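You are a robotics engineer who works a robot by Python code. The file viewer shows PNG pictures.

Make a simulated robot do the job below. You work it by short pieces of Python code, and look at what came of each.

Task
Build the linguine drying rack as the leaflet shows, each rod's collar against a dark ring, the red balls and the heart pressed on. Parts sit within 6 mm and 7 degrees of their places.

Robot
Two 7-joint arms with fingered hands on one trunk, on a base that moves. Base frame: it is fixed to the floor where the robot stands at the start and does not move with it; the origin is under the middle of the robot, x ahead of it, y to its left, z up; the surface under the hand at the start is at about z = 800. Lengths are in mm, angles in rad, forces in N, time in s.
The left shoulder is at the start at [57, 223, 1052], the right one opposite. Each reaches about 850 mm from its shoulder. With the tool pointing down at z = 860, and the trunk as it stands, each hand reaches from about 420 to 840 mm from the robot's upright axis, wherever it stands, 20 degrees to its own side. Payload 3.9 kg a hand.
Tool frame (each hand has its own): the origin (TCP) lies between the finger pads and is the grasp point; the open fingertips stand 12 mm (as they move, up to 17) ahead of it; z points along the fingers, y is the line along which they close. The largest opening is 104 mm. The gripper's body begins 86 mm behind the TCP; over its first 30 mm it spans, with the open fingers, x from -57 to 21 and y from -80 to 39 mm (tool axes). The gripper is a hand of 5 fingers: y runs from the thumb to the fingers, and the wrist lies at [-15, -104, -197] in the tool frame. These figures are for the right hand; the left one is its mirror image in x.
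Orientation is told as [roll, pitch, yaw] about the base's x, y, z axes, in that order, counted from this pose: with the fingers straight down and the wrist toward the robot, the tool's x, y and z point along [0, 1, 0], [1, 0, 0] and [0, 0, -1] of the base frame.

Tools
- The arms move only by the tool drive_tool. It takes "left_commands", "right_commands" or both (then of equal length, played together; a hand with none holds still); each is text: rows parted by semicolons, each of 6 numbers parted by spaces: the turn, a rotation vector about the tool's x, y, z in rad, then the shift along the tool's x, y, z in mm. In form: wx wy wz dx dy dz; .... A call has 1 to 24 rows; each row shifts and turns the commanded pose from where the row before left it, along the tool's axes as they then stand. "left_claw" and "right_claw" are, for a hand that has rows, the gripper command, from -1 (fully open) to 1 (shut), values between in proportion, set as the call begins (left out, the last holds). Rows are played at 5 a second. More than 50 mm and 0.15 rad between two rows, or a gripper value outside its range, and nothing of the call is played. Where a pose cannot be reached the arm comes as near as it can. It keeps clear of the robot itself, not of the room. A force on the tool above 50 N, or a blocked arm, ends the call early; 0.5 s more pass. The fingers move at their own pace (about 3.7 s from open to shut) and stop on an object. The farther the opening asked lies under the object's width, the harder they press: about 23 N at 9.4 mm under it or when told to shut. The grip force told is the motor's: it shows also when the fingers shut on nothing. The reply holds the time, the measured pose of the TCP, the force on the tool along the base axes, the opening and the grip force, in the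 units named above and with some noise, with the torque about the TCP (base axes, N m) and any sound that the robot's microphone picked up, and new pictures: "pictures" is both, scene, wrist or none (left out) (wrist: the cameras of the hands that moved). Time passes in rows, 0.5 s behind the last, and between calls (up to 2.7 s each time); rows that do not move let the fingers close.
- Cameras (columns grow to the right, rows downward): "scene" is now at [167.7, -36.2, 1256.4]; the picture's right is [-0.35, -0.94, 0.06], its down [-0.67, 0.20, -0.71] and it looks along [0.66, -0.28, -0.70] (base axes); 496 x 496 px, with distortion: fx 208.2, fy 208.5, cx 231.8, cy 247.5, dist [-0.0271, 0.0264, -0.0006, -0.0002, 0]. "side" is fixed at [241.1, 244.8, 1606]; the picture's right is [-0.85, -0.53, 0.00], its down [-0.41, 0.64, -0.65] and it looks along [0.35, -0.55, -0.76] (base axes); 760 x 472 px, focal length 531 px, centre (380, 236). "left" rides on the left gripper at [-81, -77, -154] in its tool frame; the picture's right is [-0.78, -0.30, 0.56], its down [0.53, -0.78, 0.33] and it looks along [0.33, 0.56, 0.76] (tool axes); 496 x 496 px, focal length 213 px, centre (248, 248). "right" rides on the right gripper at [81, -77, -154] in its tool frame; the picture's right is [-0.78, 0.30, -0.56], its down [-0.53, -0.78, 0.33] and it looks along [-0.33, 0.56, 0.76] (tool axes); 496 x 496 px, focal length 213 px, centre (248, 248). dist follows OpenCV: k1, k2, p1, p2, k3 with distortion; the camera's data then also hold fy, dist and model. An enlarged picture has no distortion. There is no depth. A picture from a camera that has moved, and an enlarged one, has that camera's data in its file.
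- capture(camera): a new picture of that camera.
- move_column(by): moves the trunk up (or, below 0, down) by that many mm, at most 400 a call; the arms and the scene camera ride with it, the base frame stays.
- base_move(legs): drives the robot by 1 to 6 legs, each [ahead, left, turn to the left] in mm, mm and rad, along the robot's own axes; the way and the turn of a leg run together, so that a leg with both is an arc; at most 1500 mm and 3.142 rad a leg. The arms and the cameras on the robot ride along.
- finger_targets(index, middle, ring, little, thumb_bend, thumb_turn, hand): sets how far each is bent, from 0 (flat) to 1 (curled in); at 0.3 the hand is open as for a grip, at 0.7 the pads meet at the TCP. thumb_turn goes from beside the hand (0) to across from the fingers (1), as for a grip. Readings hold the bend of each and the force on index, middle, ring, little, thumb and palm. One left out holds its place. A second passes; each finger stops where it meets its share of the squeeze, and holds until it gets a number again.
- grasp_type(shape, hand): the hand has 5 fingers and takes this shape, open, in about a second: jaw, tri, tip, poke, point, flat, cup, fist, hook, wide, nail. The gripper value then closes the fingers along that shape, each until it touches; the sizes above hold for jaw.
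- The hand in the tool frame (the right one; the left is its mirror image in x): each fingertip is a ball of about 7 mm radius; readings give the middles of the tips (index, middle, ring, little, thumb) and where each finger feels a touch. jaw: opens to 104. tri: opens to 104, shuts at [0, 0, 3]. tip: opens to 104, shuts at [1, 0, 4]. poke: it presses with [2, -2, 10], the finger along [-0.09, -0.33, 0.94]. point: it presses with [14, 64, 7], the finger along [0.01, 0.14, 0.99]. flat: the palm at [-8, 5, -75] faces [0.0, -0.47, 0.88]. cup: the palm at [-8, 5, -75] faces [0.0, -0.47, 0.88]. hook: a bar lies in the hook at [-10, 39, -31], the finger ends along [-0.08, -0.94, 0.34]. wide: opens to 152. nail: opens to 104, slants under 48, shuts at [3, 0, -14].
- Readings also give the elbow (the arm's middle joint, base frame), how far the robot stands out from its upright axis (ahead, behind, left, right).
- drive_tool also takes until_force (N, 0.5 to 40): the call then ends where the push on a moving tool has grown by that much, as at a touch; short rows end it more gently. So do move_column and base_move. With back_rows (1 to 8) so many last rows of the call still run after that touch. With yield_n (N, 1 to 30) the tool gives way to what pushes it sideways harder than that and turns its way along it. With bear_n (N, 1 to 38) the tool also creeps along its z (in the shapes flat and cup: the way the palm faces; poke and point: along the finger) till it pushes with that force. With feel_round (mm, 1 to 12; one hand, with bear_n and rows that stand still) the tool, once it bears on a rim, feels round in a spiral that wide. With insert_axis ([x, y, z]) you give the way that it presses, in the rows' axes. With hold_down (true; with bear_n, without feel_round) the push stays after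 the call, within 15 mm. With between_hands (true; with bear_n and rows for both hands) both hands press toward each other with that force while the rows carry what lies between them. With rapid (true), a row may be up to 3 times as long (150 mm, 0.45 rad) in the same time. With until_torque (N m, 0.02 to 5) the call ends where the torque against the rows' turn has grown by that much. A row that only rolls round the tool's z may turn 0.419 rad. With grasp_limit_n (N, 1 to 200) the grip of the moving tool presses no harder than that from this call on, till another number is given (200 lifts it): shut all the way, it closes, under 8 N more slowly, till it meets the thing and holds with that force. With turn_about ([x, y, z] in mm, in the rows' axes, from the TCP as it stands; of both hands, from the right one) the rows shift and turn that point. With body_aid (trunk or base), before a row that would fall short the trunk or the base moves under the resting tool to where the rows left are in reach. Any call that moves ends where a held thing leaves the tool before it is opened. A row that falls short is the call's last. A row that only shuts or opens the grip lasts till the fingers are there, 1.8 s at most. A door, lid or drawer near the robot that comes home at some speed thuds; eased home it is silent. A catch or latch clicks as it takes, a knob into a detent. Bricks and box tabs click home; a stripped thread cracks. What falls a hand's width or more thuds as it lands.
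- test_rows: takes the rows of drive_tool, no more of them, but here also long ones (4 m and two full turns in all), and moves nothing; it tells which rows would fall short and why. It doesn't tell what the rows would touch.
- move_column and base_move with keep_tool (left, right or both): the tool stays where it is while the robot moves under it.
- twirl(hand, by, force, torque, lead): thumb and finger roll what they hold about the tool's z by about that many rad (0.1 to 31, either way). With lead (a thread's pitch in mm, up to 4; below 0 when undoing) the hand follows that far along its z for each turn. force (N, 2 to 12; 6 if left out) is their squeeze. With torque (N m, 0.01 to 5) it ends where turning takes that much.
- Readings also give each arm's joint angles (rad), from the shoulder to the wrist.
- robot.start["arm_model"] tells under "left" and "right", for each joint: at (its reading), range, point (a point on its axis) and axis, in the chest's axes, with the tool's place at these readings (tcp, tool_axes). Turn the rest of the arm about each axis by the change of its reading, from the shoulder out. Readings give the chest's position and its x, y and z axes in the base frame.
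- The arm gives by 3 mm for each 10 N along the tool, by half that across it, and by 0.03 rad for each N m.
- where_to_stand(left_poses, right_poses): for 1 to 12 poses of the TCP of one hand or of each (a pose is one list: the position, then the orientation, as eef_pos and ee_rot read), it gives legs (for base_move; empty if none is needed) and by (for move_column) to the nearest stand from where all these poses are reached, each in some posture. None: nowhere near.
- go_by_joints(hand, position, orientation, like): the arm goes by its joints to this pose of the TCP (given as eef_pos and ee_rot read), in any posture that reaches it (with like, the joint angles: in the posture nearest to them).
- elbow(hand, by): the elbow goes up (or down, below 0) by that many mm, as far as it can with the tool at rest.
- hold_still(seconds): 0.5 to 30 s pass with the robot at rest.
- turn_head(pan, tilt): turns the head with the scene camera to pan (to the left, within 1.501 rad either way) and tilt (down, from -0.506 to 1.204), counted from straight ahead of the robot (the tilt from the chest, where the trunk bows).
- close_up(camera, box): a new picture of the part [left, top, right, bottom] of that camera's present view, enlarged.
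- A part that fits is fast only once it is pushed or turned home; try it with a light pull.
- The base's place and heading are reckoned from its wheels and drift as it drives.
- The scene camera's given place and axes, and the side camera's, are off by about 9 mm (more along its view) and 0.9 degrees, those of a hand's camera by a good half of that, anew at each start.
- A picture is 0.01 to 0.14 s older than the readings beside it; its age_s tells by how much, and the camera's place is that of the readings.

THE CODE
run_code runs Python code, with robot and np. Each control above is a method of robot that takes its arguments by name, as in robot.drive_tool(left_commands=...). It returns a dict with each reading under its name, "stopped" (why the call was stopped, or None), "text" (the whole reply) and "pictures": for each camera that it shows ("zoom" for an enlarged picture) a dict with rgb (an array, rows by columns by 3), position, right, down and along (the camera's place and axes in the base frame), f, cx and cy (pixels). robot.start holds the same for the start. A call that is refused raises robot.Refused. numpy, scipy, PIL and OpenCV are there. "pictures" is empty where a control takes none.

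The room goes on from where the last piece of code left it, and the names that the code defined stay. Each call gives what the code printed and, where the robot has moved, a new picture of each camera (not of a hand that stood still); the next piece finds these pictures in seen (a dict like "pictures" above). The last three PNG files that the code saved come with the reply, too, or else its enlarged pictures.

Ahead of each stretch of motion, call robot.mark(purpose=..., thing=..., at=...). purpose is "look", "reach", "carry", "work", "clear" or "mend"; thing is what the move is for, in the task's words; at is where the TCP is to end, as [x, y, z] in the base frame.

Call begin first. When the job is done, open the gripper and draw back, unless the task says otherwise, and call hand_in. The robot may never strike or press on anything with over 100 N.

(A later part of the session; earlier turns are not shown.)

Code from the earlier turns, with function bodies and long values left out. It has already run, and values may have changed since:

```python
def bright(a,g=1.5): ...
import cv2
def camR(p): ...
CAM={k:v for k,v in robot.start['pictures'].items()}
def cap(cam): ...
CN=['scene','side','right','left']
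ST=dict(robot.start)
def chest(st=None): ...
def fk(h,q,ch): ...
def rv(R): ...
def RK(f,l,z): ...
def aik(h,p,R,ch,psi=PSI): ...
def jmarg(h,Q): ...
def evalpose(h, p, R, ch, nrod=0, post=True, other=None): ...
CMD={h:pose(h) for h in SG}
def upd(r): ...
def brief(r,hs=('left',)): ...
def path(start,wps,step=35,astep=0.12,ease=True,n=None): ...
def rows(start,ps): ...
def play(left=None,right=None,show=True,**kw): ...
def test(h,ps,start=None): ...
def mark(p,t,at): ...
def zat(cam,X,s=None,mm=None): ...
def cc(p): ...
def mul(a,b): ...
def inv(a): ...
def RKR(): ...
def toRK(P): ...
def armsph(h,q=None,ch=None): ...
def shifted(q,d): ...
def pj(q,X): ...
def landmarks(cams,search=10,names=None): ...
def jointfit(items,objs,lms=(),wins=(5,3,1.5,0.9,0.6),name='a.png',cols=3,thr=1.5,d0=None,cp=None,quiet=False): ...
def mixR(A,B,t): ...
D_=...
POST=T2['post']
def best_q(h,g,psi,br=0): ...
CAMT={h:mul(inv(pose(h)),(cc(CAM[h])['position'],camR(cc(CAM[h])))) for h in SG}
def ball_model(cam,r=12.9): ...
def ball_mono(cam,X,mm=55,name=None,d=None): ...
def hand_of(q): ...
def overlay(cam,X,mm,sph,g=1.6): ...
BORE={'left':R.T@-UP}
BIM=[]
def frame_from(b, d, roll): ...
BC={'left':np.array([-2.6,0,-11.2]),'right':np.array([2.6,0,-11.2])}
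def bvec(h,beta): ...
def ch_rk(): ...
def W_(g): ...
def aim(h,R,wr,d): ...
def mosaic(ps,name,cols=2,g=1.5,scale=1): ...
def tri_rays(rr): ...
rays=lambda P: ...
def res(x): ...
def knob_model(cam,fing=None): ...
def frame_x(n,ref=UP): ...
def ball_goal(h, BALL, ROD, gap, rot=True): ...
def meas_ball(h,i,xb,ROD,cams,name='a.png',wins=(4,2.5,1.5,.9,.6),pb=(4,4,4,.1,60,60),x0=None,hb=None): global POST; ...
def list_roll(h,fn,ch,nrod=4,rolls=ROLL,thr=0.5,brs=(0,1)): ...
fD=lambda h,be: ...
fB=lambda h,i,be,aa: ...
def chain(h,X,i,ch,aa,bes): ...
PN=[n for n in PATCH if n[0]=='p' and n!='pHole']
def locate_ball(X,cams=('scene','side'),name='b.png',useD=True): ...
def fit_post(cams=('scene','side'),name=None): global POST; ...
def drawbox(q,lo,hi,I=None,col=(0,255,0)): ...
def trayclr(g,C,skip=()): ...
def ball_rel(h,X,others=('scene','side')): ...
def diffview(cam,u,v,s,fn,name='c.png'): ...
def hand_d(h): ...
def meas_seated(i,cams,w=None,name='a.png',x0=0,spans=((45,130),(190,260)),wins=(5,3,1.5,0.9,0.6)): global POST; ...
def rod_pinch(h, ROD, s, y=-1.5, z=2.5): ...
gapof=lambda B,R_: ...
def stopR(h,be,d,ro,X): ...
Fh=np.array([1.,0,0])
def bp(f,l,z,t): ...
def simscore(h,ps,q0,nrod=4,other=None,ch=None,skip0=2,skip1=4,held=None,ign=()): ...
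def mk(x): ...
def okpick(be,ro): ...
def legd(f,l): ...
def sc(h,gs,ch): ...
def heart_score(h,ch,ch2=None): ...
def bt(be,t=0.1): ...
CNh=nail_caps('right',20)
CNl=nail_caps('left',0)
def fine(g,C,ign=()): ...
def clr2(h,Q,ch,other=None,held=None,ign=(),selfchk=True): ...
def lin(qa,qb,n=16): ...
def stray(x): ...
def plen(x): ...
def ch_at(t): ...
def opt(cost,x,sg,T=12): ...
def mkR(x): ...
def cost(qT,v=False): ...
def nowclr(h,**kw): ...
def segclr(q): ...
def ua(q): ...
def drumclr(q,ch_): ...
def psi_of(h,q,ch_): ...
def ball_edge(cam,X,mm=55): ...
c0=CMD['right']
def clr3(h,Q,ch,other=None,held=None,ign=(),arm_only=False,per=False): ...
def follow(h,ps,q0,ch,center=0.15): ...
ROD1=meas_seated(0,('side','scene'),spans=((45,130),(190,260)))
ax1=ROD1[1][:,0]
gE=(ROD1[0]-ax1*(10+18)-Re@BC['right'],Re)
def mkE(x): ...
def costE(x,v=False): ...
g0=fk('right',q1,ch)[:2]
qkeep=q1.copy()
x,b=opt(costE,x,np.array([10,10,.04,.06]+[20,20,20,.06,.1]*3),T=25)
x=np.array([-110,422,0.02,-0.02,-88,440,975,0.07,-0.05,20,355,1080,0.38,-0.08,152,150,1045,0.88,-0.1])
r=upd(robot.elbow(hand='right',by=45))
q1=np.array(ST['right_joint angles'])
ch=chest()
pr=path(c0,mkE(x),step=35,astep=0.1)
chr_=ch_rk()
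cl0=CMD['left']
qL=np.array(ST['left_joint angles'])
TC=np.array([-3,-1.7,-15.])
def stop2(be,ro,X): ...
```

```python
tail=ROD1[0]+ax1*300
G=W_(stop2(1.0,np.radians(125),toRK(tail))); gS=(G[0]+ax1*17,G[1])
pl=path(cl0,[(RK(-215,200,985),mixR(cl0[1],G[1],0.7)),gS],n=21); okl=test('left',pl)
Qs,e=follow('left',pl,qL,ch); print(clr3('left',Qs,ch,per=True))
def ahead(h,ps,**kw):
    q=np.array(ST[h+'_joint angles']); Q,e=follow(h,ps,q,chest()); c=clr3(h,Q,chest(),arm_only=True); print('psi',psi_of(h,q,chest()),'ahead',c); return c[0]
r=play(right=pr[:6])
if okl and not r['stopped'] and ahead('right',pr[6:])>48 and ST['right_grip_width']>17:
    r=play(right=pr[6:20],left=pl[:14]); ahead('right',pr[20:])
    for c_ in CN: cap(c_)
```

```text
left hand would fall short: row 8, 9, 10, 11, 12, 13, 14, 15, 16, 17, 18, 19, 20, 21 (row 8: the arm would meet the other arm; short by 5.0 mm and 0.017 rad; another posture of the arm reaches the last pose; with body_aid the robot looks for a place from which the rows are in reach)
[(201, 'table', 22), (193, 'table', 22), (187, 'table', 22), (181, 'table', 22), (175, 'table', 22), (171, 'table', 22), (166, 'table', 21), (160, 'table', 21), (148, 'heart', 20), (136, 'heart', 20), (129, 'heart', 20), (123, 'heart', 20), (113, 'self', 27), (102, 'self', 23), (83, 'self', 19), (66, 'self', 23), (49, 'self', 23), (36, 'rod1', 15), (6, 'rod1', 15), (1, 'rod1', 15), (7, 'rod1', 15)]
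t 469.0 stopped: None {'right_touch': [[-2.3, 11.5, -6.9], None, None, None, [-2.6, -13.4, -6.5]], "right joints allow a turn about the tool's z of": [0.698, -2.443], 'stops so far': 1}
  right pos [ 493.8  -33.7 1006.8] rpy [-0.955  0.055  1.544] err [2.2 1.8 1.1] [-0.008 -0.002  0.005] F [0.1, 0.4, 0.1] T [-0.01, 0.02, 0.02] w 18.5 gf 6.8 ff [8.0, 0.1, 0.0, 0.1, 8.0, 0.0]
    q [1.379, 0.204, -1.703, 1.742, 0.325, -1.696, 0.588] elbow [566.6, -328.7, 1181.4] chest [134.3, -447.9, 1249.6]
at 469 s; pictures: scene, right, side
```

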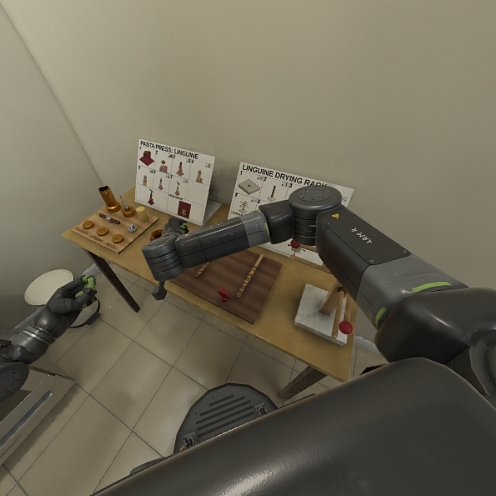

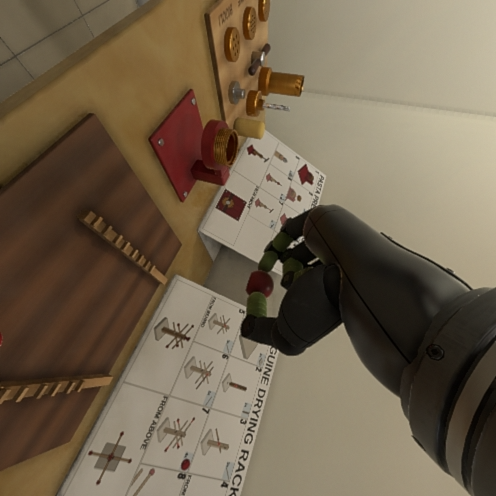

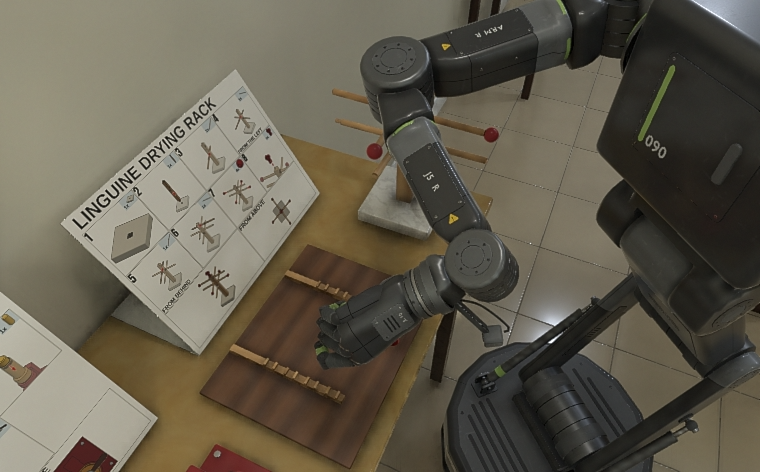

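```python
def ballchk(h='right',name=None):
    cap(h); H=hand_of(CAM[h]); Y,I=ball_edge(h,H[0]+H[1]@BC[h]); y=(Y-H[0])@H[1]; o=CAMT[h][0]; d=(y-o)/np.linalg.norm(y-o); print('ball',y.round(2),'on y=-1.4',(o+d*(-1.4-o[1])/d[1]).round(2),ST[h+'_grip_width'])
    if name: mosaic([I],name,cols=1,g=1)
    return y
ballchk(name='a.png'); ahead('right',pr[6:])
pl=[cl0]*4+path(cl0,[(RK(-235,230,985),mixR(cl0[1],G[1],0.65)),(gS[0]+RKR()@np.array([-22,50,-3]),G[1]),gS],n=21)
pr2=pr[6:20]+path(pr[19],[pr[21],gE],n=11)
Ql,e=follow('left',pl,qL,ch); Qr,e=follow('right',pr2,ST['right_joint angles'],ch)
print([clr3('left',Ql[i][None],ch,other=armsph('right',Qr[i],ch),per=True)[0] for i in range(len(pl))])
print(robot.test_rows(left_commands=rows(cl0,pl[1:]),right_commands=rows(CMD['right'],pr2[1:]))['text'][:400])
```

```text
ball [ 0.17 -0.97 -7.61] on y=-1.4 [ 0.63 -1.4  -8.39] 18.5
psi 89.0 ahead (np.float64(54.10834820727007), 'post')
[(150, 'other', 19), (186, 'other', 19), (204, 'table', 22), (204, 'table', 22), (201, 'table', 22), (194, 'table', 22), (187, 'table', 22), (181, 'table', 22), (176, 'table', 22), (171, 'table', 22), (160, 'self', 27), (146, 'self', 27), (134, 'self', 27), (124, 'self', 27), (115, 'self', 27), (109, 'self', 27), (101, 'self', 23), (86, 'self', 19), (70, 'self', 19), (55, 'self', 19), (38, 'self', 23), (29, 'self', 23), (13, 'rod1', 15), (3, 'rod1', 15), (7, 'rod1', 15)]
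every row is in reach
left fingertips at the last pose, as now bent (base frame): [[449.0, -482.0, 975.0], [414.0, -467.0, 957.0], [396.0, -469.0, 961.0], [383.0, -471.0, 963.0], [444.0, -474.0, 981.0]]
right fingertips at the last pose, as now bent (base frame): [[793.0, -403.0, 980.0], [823.0, -405.0, 1019.0], [841.0, -402.0, 1020.0], [853.0, -401.0, 1019.0], [802.0, -436.0, 989.0]]
at 469 s; pictures: scene, side, a.png
```

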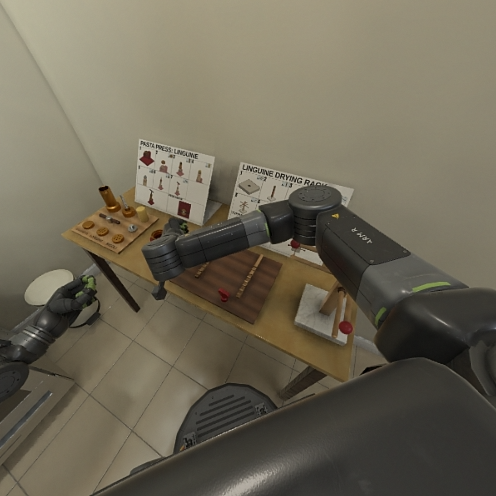

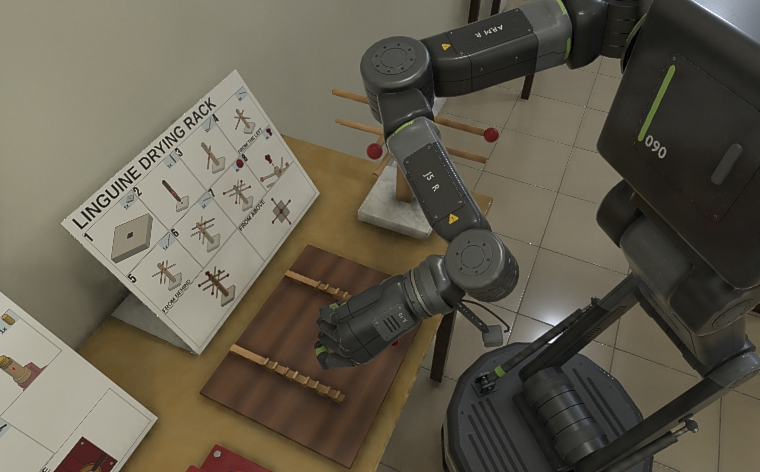

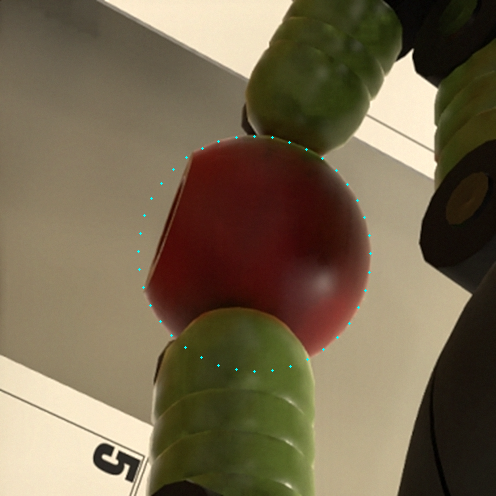

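```python
cap('right'); H=hand_of(CAM['right']); Y,I=ball_edge('right',H[0]+H[1]@np.array([2.4,-1,-9])); print((Y-H[0])@H[1],ST['right_fingertips'],ST['right_bend'])
for c_ in CN: cap(c_)
mosaic([I]+[bright(zat(c_,Y,mm=70)['rgb'],1.5) for c_ in ('left','scene','side')],'a.png',cols=2,g=1)
```

```text
[ 0.26  -1.058 -7.736] [[1.4, 16.9, -13.1], [-9.5, -1.6, -58.3], [-25.3, -4.4, -66.0], [-36.5, -6.1, -69.6], [1.0, -18.2, -14.1]] [0.72, 1.0, 1.0, 1.0, 0.5, 1.0]
at 469 s; pictures: a.png
```

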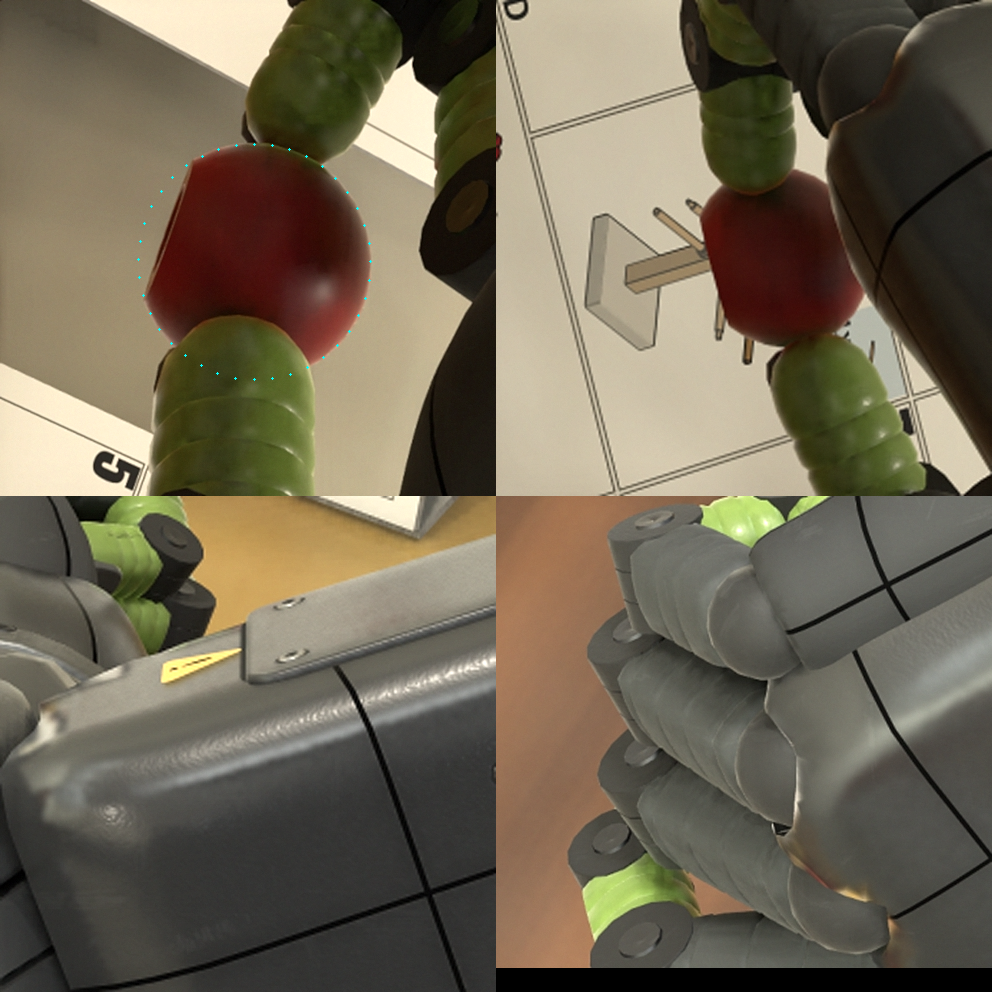

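```python
r=play(right=pr2[:15],left=pl[:15]); ahead('right',pr2[15:]); y=ballchk()
for c_ in CN: cap(c_)
H=hand_of(CAM['right']); Y=H[0]+H[1]@y
mosaic([overlay(c_,Y,110,[(Y,13)],g=1.5) for c_ in ('right','scene','side')],'a.png',cols=3,g=1)
```

```text
t 473.3 stopped: None {'right_touch': [[-1.2, 11.4, -7.2], None, None, None, [0.1, -13.4, -9.4]], "left joints allow a turn about the tool's z of": [3.316, -3.142], "right joints allow a turn about the tool's z of": [2.967, -0.698], 'stops so far': 1}
  left pos [ 341.7 -245.2  984.5] rpy [-2.848  1.07  -0.324] err [-2.3 -0.4 -0.6] [ 0.001 -0.002  0.004] F [0.9, 0.6, -0.5] T [-0.03, -0.03, 0.02] w 0.0 gf 3.2 ff [0.0, 0.1, 0.1, 0.1, 0.1, 0.0]
    q [1.225, 0.738, -2.218, 2.103, -1.861, -0.422, -0.559] elbow [-48.3, 28.4, 1154.5] chest [135.9, -450.5, 1250.1]
  right pos [ 768.1 -313.9 1018.3] rpy [0.34  0.261 1.728] err [ 2.3  0.5 -0.1] [-0.001 -0.003  0.   ] F [-0.1, 0.0, 0.3] T [0.0, 0.02, 0.0] w 16.9 gf 6.8 ff [7.8, 0.0, 0.0, 0.0, 7.9, 0.0]
    q [1.248, 1.072, -1.121, 1.127, 1.841, -1.555, -0.62] elbow [660.8, -588.0, 1202.1] chest [135.9, -450.5, 1250.1]
psi 77.0 ahead (np.float64(56.560428936192025), 'rod4')
ball [  0.7   -2.17 -10.88] on y=-1.4 [-0.12 -1.4  -9.5 ] 16.9
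at 473 s; pictures: scene, right, left, side, a.png
```

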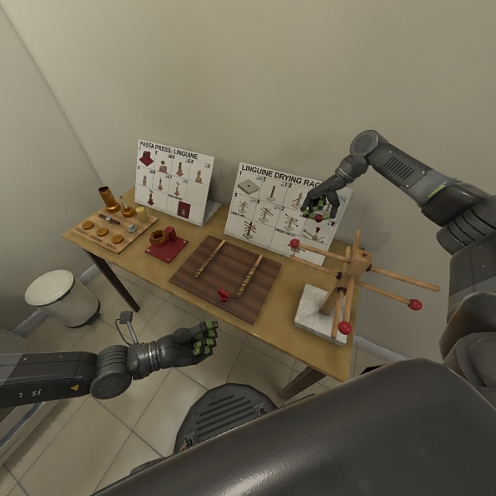

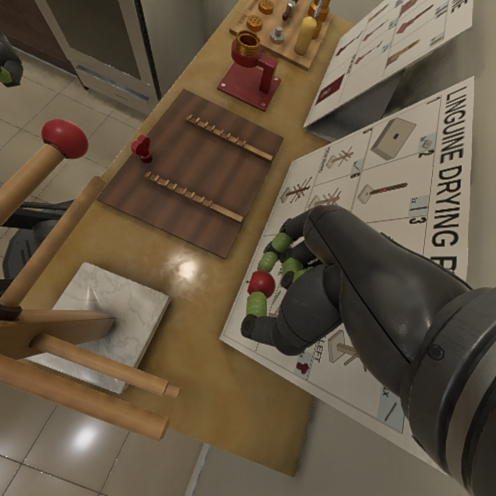

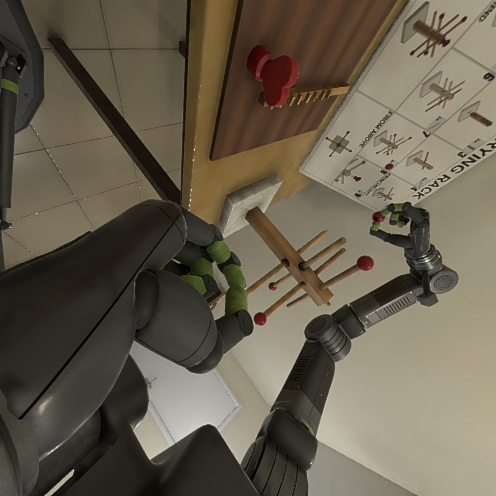

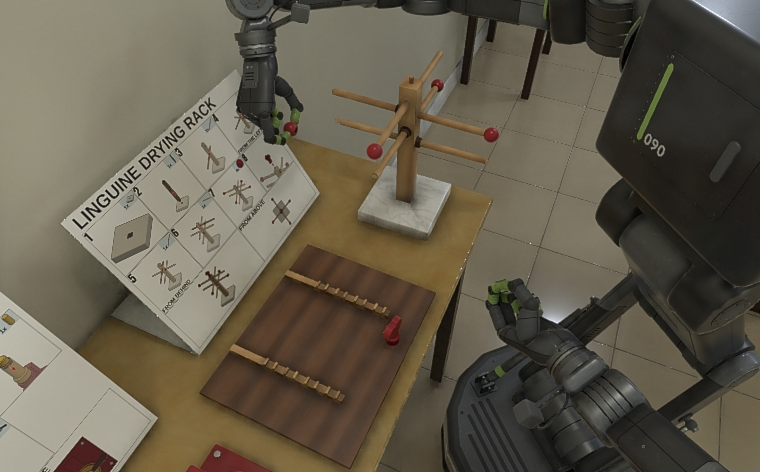

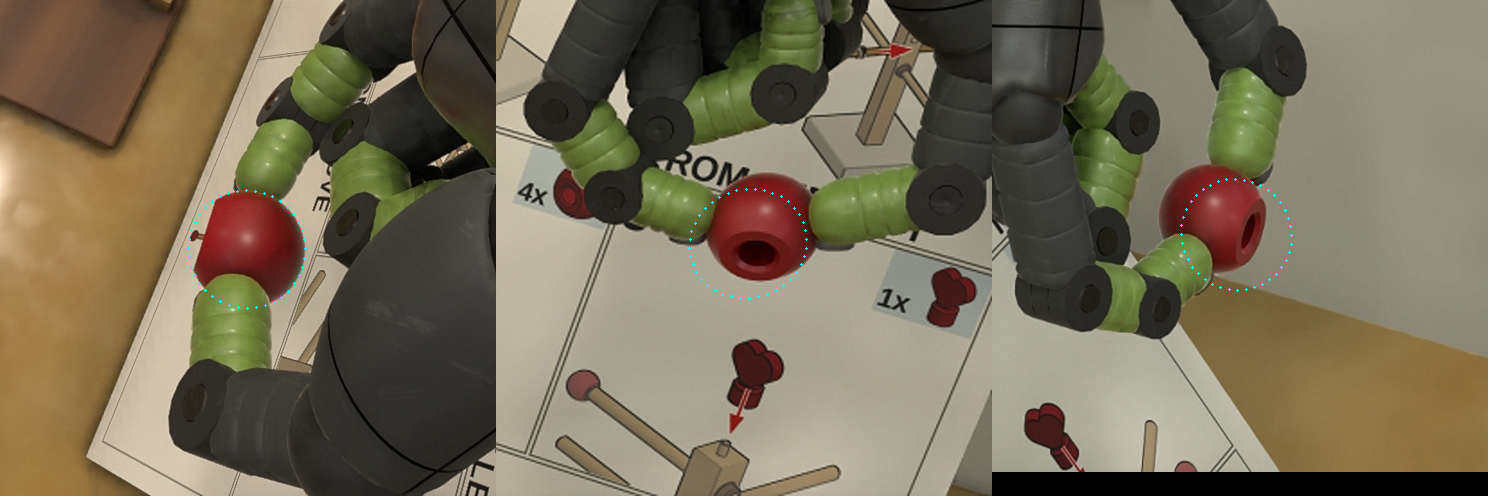

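```python
Y,I=ball_edge('right',H[0]+H[1]@np.array([2.4,-1,-9])); print((Y-H[0])@H[1],ST['right_fingertips'],ST['right_bend'])
BIM.clear(); Ym=ball_mono('right',H[0]+H[1]@np.array([0.5,-1.5,-10]))[0]; print((Ym-H[0])@H[1])
Xb,e=locate_ball(Y+RKR()@np.array([5,-3,3]),cams=('scene','side')); print(e,'offset',(Xb-Ym)@RKR())
mosaic([I]+[bright(zat(c_,Xb,mm=55)['rgb'],1.5) for c_ in ('left','scene','side')],'a.png',cols=2,g=1)
```

```text
[  7.244  -4.892 -18.361] [[3.0, 15.8, -13.4], [-9.5, -1.6, -58.3], [-25.3, -4.4, -66.0], [-36.5, -6.1, -69.6], [1.0, -18.2, -14.1]] [0.72, 1.0, 1.0, 1.0, 0.5, 1.0]
[  0.487  -1.992 -10.523]
[0.04, 0.04] offset [ 7.463 -2.415  1.111]
at 473 s; pictures: b.png, a.png
```

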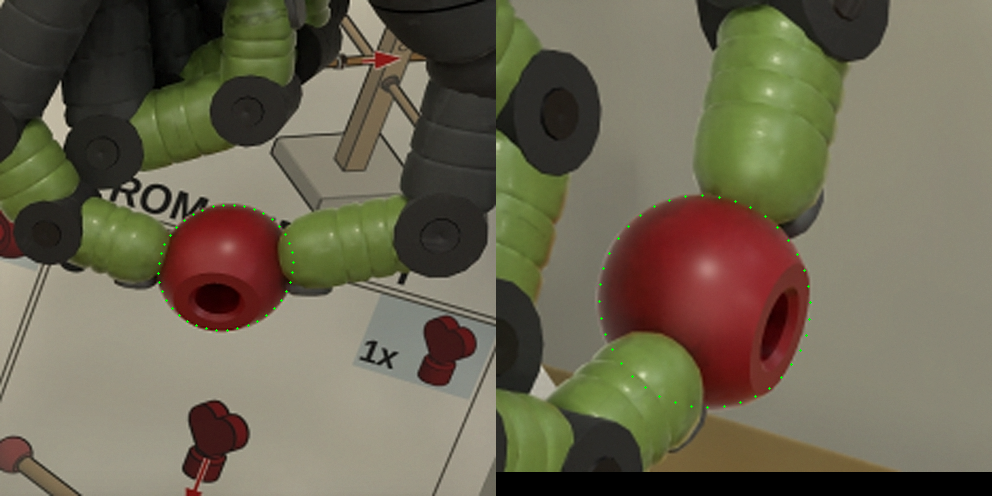

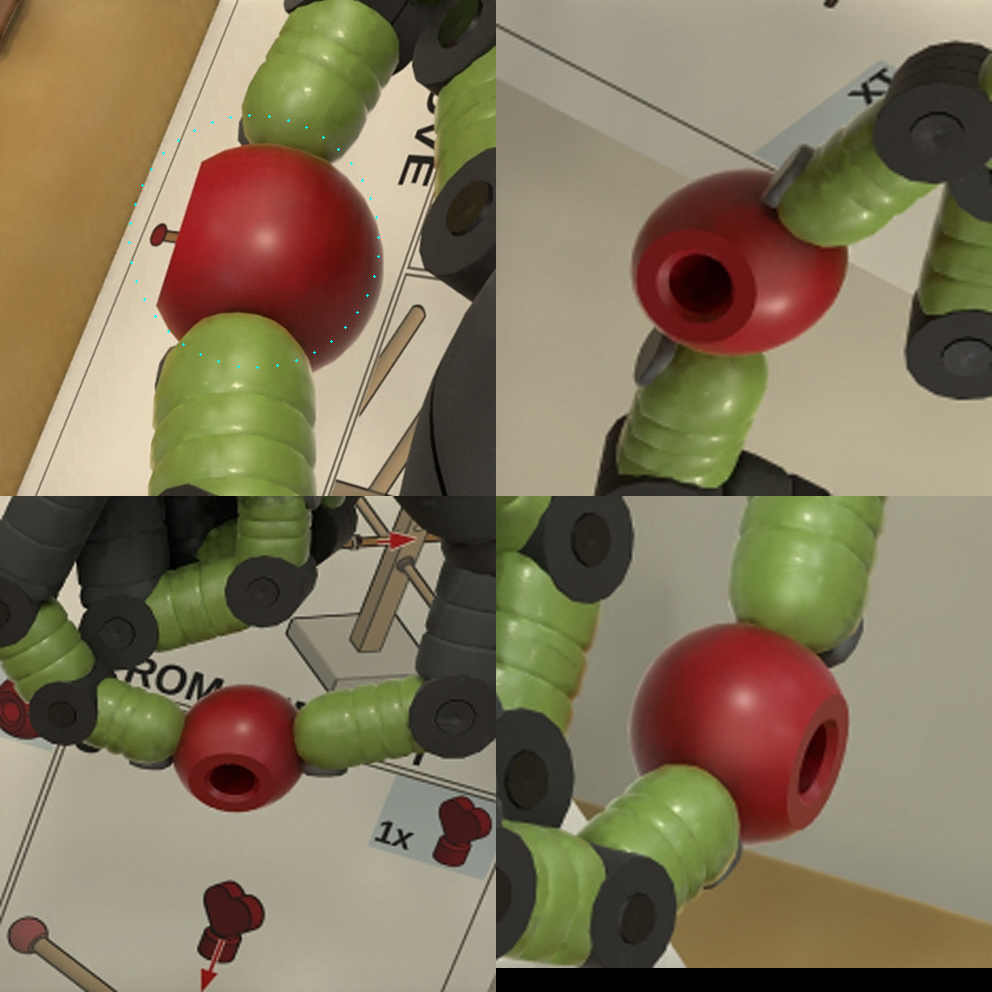

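```python
def fit_ball(h,B,cams,pb=(3,3,3,.1,200,200),name='a.png'):
    H=hand_d(h); Hb=mul(inv(B),H); tips=np.array(ST[h+'_fingertips'])
    fing=[(Hb[0]+Hb[1]@(tips[k]+[0,sg*a,-a*.66]),r_) for k,sg in ((0,1),(4,-1)) for a,r_ in ((0,9),(9,9),(18,11))]
    its=[(zat(c_,B[0],mm=55),{'ball':lambda cam:knob_model(cam,fing)}) for c_ in cams]
    T,D=jointfit(its,{'ball':B+(pb,)},landmarks([c_ for c_ in cams if c_ in('scene','side')],names=PN),d0=D_,wins=(3,2,1.2,.8,.6),name=name,cols=len(cams),quiet=True); return T['ball']
Q=cc(CAM['right']); D_['right']=np.r_[camR(Q).T@(Xb-Ym),0,0,0]
BALL=fit_ball('right',(Xb,H[1]@frame_x(bt(1.15,0.0))),('scene','side','right'))
Hd=hand_d('right'); print('bore in hand',BALL[1][:,0]@H[1],(BALL[0]-Hd[0])@Hd[1],'beta',np.arctan2(*(BALL[1][:,0]@H[1])[[0,2]]))
BORE['right']=BALL[1][:,0]@H[1]; BC['right']=np.array([0.4,-1.9,-10.3]); xb=mul(inv(H),BALL)
c0=CMD['right']; offR=BALL[0]-(c0[0]+c0[1]@BC['right']); print('true minus commanded',offR@RKR())
for ro in (95,100,105,110):
    Re=RKR()@frame_from(BORE['right'],ax1@RKR(),np.radians(ro)); o=[]
    for gap in (-17,10):
        g=(ROD1[0]-ax1*(10+gap)-Re@BC['right'],Re); o.append(fine((toRK(g[0]),RKR().T@g[1]),CNh,('rod1','rod3'))); q=best_q('right',(g[0]-offR,g[1]),82)
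    print(ro,o,q.round(2),clr3('right',q[None],ch,arm_only=True))
```

```text
bore in hand [ 0.887 -0.021  0.462] [  0.348  -1.941 -10.391] beta 1.0903533745059228
true minus commanded [ 7.262 -0.788 -0.099]
95 [[(10, 'r3tail', 75), (63, 'leaf', 76), (82, 'wall', 80)], [(35, 'r3tail', 75), (40, 'leaf', 76), (55, 'wall', 80)]] [ 0.79  1.25 -0.78  1.05  2.06 -1.57 -0.91] (np.float64(59.29396111836998), 'rod4')
100 [[(12, 'r3tail', 75), (62, 'leaf', 76), (82, 'wall', 80)], [(37, 'r3tail', 75), (38, 'leaf', 76), (55, 'wall', 80)]] [ 0.86  1.24 -0.85  1.06  2.   -1.58 -0.85] (np.float64(59.22712297823844), 'rod4')
105 [[(13, 'r3tail', 63), (60, 'leaf', 76), (82, 'wall', 80)], [(36, 'r3tail', 66), (37, 'leaf', 76), (55, 'wall', 80)]] [ 0.92  1.22 -0.91  1.07  1.93 -1.61 -0.79] (np.float64(58.642715642051826), 'rod4')
110 [[(10, 'r3tail', 63), (58, 'leaf', 76), (82, 'wall', 80)], [(34, 'r3tail', 66), (35, 'leaf', 76), (55, 'wall', 80)]] [ 0.98  1.21 -0.97  1.08  1.86 -1.64 -0.73] (np.float64(57.6928337015991), 'rod4')
at 473 s; pictures: a.png
```

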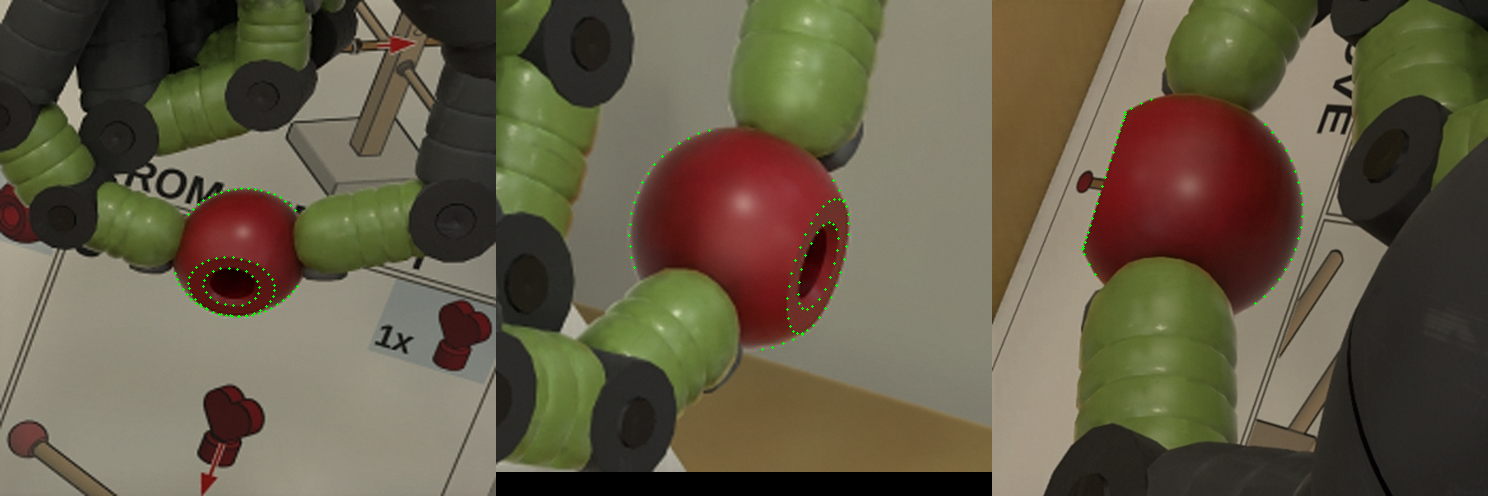

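```python
Re=RKR()@frame_from(BORE['right'],ax1@RKR(),np.radians(103))
def ge(gap,dl=0,dz=0): return ROD1[0]-ax1*(10+gap)-Re@BC['right']-offR+RKR()@np.array([0,dl,dz]),Re
pr=path(c0,[(ge(20,55,12)[0],mixR(c0[1],Re,0.75)),ge(17,6,0),ge(8)],n=11)
print([fine((toRK(p+offR),RKR().T@R),CNh)[0] for p,R in pr])
pl2=path(CMD['left'],[(gS[0]+RKR()@np.array([-22,50,-3]),G[1]),gS],n=11)
print([fine((toRK(p),RKR().T@R),CNl)[0] for p,R in pl2],max(np.linalg.norm(a[0]-b[0]) for a,b in zip(pl2[:-1],pl2[1:])),max(np.linalg.norm(rv(a[1]@b[1].T)) for a,b in zip(pl2[:-1],pl2[1:])))
ahead('right',pr)
print(robot.test_rows(left_commands=rows(CMD['left'],pl2),right_commands=rows(CMD['right'],pr))['text'][:100])
```

```text
[(57, 'leaf', 49), (51, 'leaf', 49), (46, 'leaf', 49), (41, 'leaf', 76), (35, 'rod3', 69), (26, 'rod1', 72), (16, 'rod1', 73), (8, 'rod1', 74), (6, 'rod1', 74), (4, 'rod1', 74), (3, 'rod1', 74)]
[(141, 'heart', 4), (140, 'table', 4), (137, 'table', 4), (134, 'table', 4), (125, 'heart', 81), (103, 'table', 81), (82, 'table', 81), (57, 'rod1', 13), (29, 'rod1', 14), (15, 'rod1', 14), (10, 'rod1', 74)] 33.416520585308874 0.11457280914499418
psi 77.0 ahead (np.float64(56.34035935849491), 'rod4')
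every row is in reach
left fingertips at the last pose, as now bent (base frame): [[449.0, -482.0, 9
at 473 s; pictures: scene, side
```

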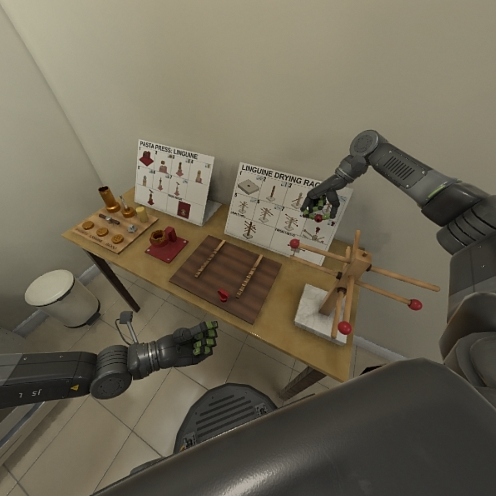

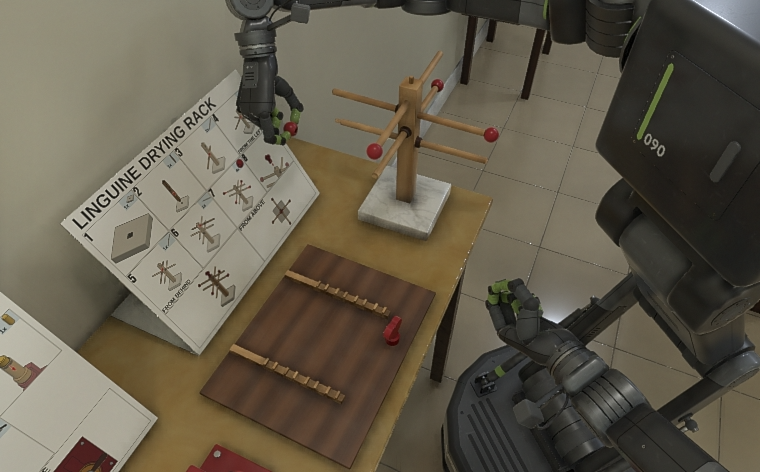

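```python
r=play(right=pr,left=pl2); print(nowclr('right',ign=('rod1',)))
cap('right'); Q=cc(CAM['right']); D_['right']=np.r_[camR(Q).T@(Xb-Ym),0,0,0]
BALL,ROD1,xb=meas_ball('right',0,xb,ROD1,('scene','side','right'),pb=(4,4,4,.1,80,80))
tail=ROD1[0]+ROD1[1][:,0]*300
mosaic([bright(zat(c_,tail,mm=80)['rgb'],1.4) for c_ in ('scene','side','left')],'b.png',cols=3,g=1)
```

```text
t 476.0 stopped: None {'right_touch': [[-1.0, 11.9, -8.4], None, None, None, [-0.2, -12.3, -9.0]], "left joints allow a turn about the tool's z of": [0.698, -0.873], "right joints allow a turn about the tool's z of": [3.316, -0.698], 'stops so far': 1}
  left pos [ 453.7 -488.1  988.5] rpy [ 2.568  0.611 -1.422] err [ 0.4 -1.6 -1.3] [-0.     0.002 -0.004] F [-0.1, 0.4, -0.3] T [-0.03, 0.0, 0.0] w 0.0 gf 2.9 ff [0.0, 0.1, 0.0, 0.0, 0.0, 0.0]
    q [0.899, -0.024, -2.086, 1.604, -2.203, -0.569, 0.358] elbow [149.6, -98.0, 1037.0] chest [137.0, -452.1, 1249.8]
  right pos [ 773.5 -425.   970.9] rpy [0.471 0.232 1.71 ] err [1.  0.9 1.6] [-0.004 -0.006  0.006] F [0.6, -0.2, -0.3] T [0.0, -0.01, 0.0] w 16.9 gf 7.0 ff [7.9, 0.0, 0.0, 0.1, 7.9, 0.0]
    q [1.049, 1.274, -1.129, 1.101, 2.051, -1.536, -0.824] elbow [645.2, -656.7, 1202.1] chest [137.0, -452.1, 1249.8]
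(np.float64(22.57933955672575), 'rod3')
gap 7.02 mouth off (RK) [0.   0.4  0.68] bore-axis (RK) [ 0.    -0.005 -0.006] | rod depth 167.03 post top [   0.4    0.2 1099.5]
ball in hand [  0.41  -1.86 -10.31] [ 0.888 -0.018  0.46 ]
at 476 s; pictures: scene, right, left, side, a.png, b.png
```

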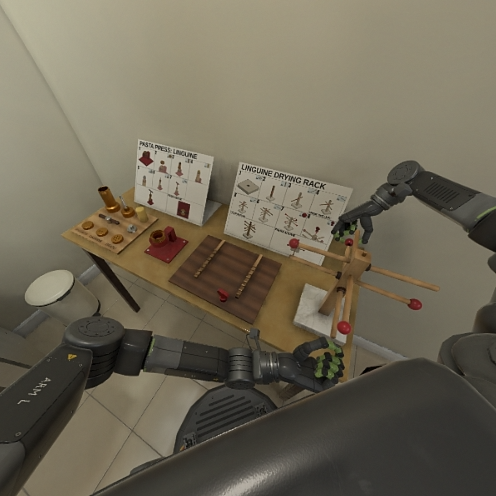

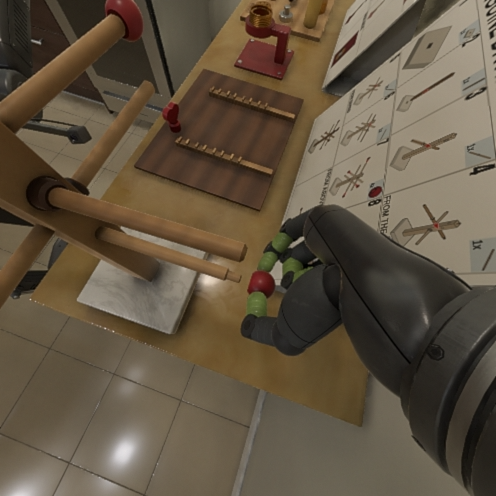

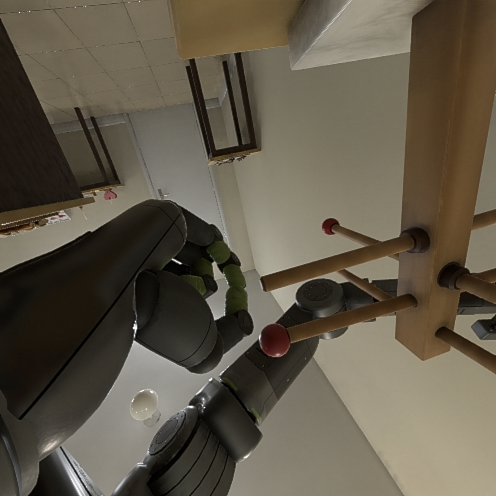

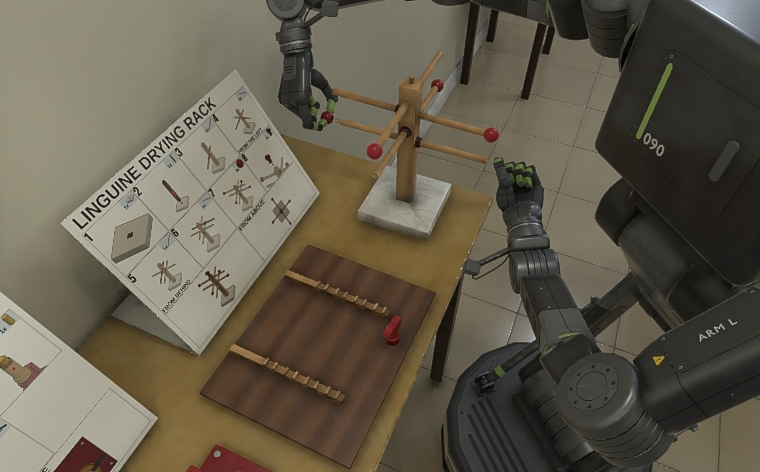

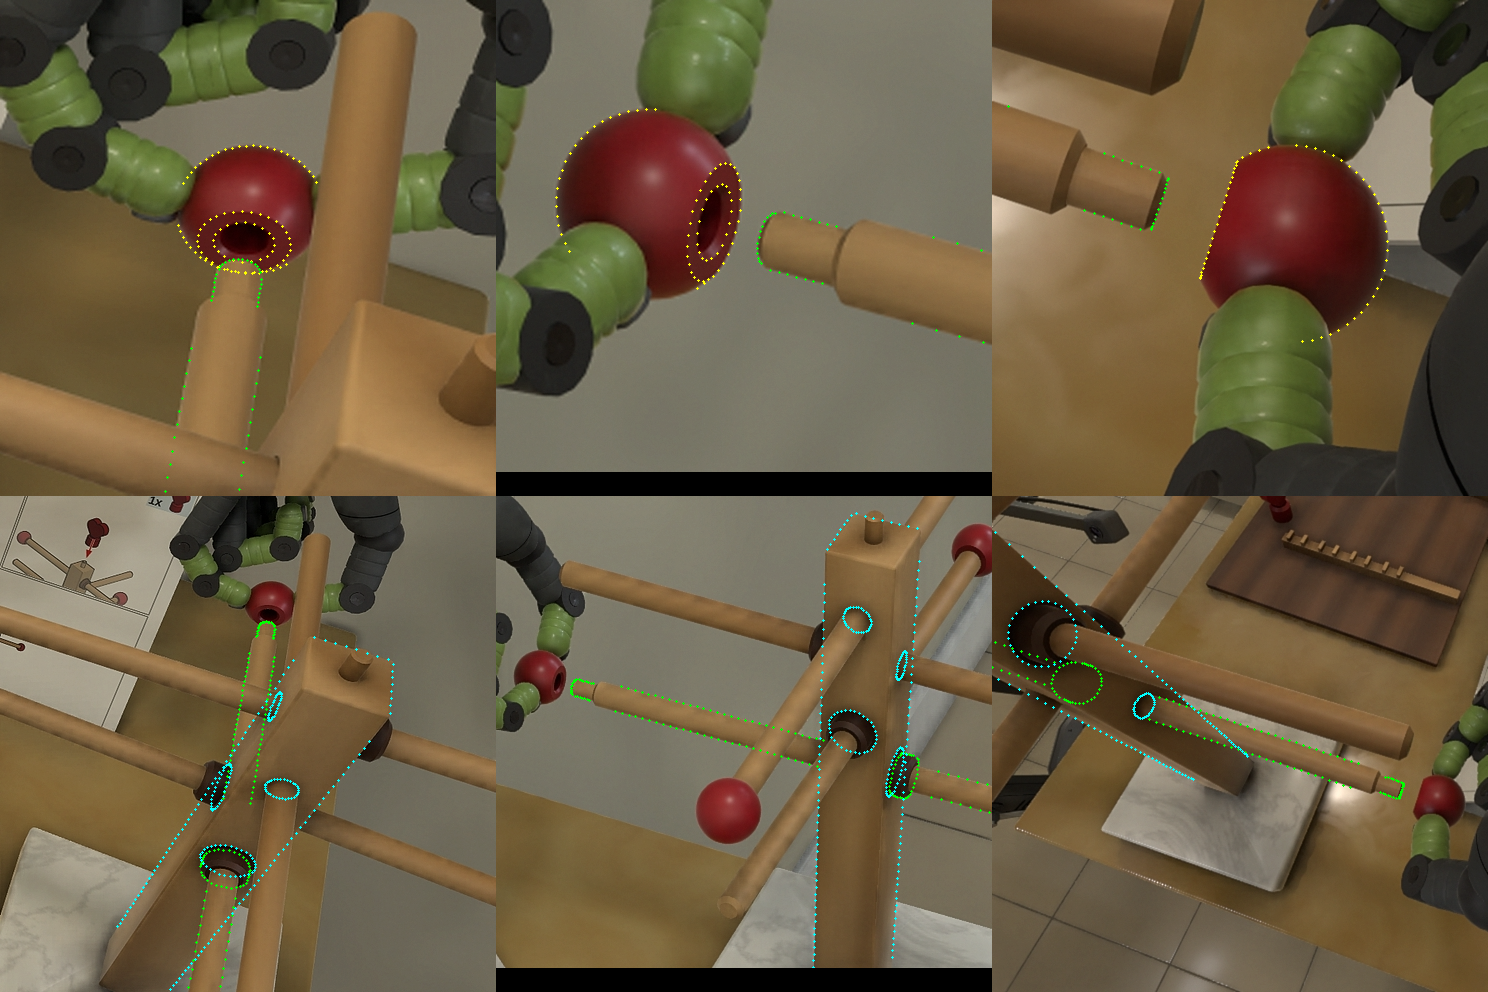

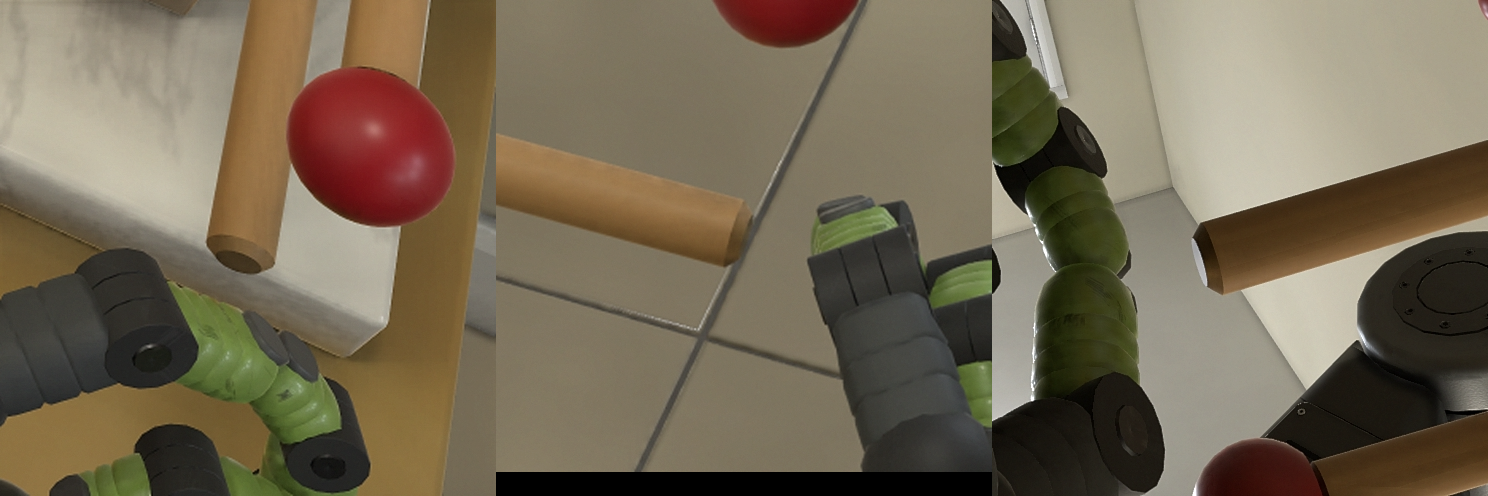

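```python
keepD=dict(D_); keepP=POST
R1b=meas_seated(0,('scene','side','left'),w=ROD1,name='b.png',spans=((275,90),(190,260)),wins=(7,4,2,1.2,0.7))
Hl=hand_d('left'); tail=R1b[0]+R1b[1][:,0]*300; tips=np.array(ST['left_fingertips']); print(tips[[0,4]])
print('tail in left tool',(tail-Hl[0])@Hl[1],'TC->tail RK',(tail-Hl[0]-Hl[1]@TC)@RKR())
def ov2(cam,X,mm,sph,g=1.4):
    q=zat(cam,X,mm=mm); Q=shifted(cc(q),D_[cam]); I=bright(q['rgb'],g).copy()
    for Y,r_ in sph:
        for a in pj(Q,Y+ball_model(Q['position']-Y,r_)[0]): cv2.circle(I,(int(a[0]),int(a[1])),1,(0,255,255),-1)
    return I
mosaic([ov2(c_,tail,70,[(Hl[0]+Hl[1]@(TC+[0,s*6,0]),7) for s in (1,-1)]) for c_ in ('scene','side','left')],'a.png',cols=3,g=1)
```

```text
rod 1 depth 166.64 tip [150.7   0.6 978.8] dir [-1.    -0.002  0.002] {'left': [4.5, -1.2, 3.2, 2.8, 4.3, -2.1]}
[[ -4.8   3.  -12.8]
 [ -2.2  -7.8 -16.3]]
tail in left tool [-21.535  -6.481  -8.033] TC->tail RK [19.36   6.289 -0.766]
at 476 s; pictures: b.png, a.png
```

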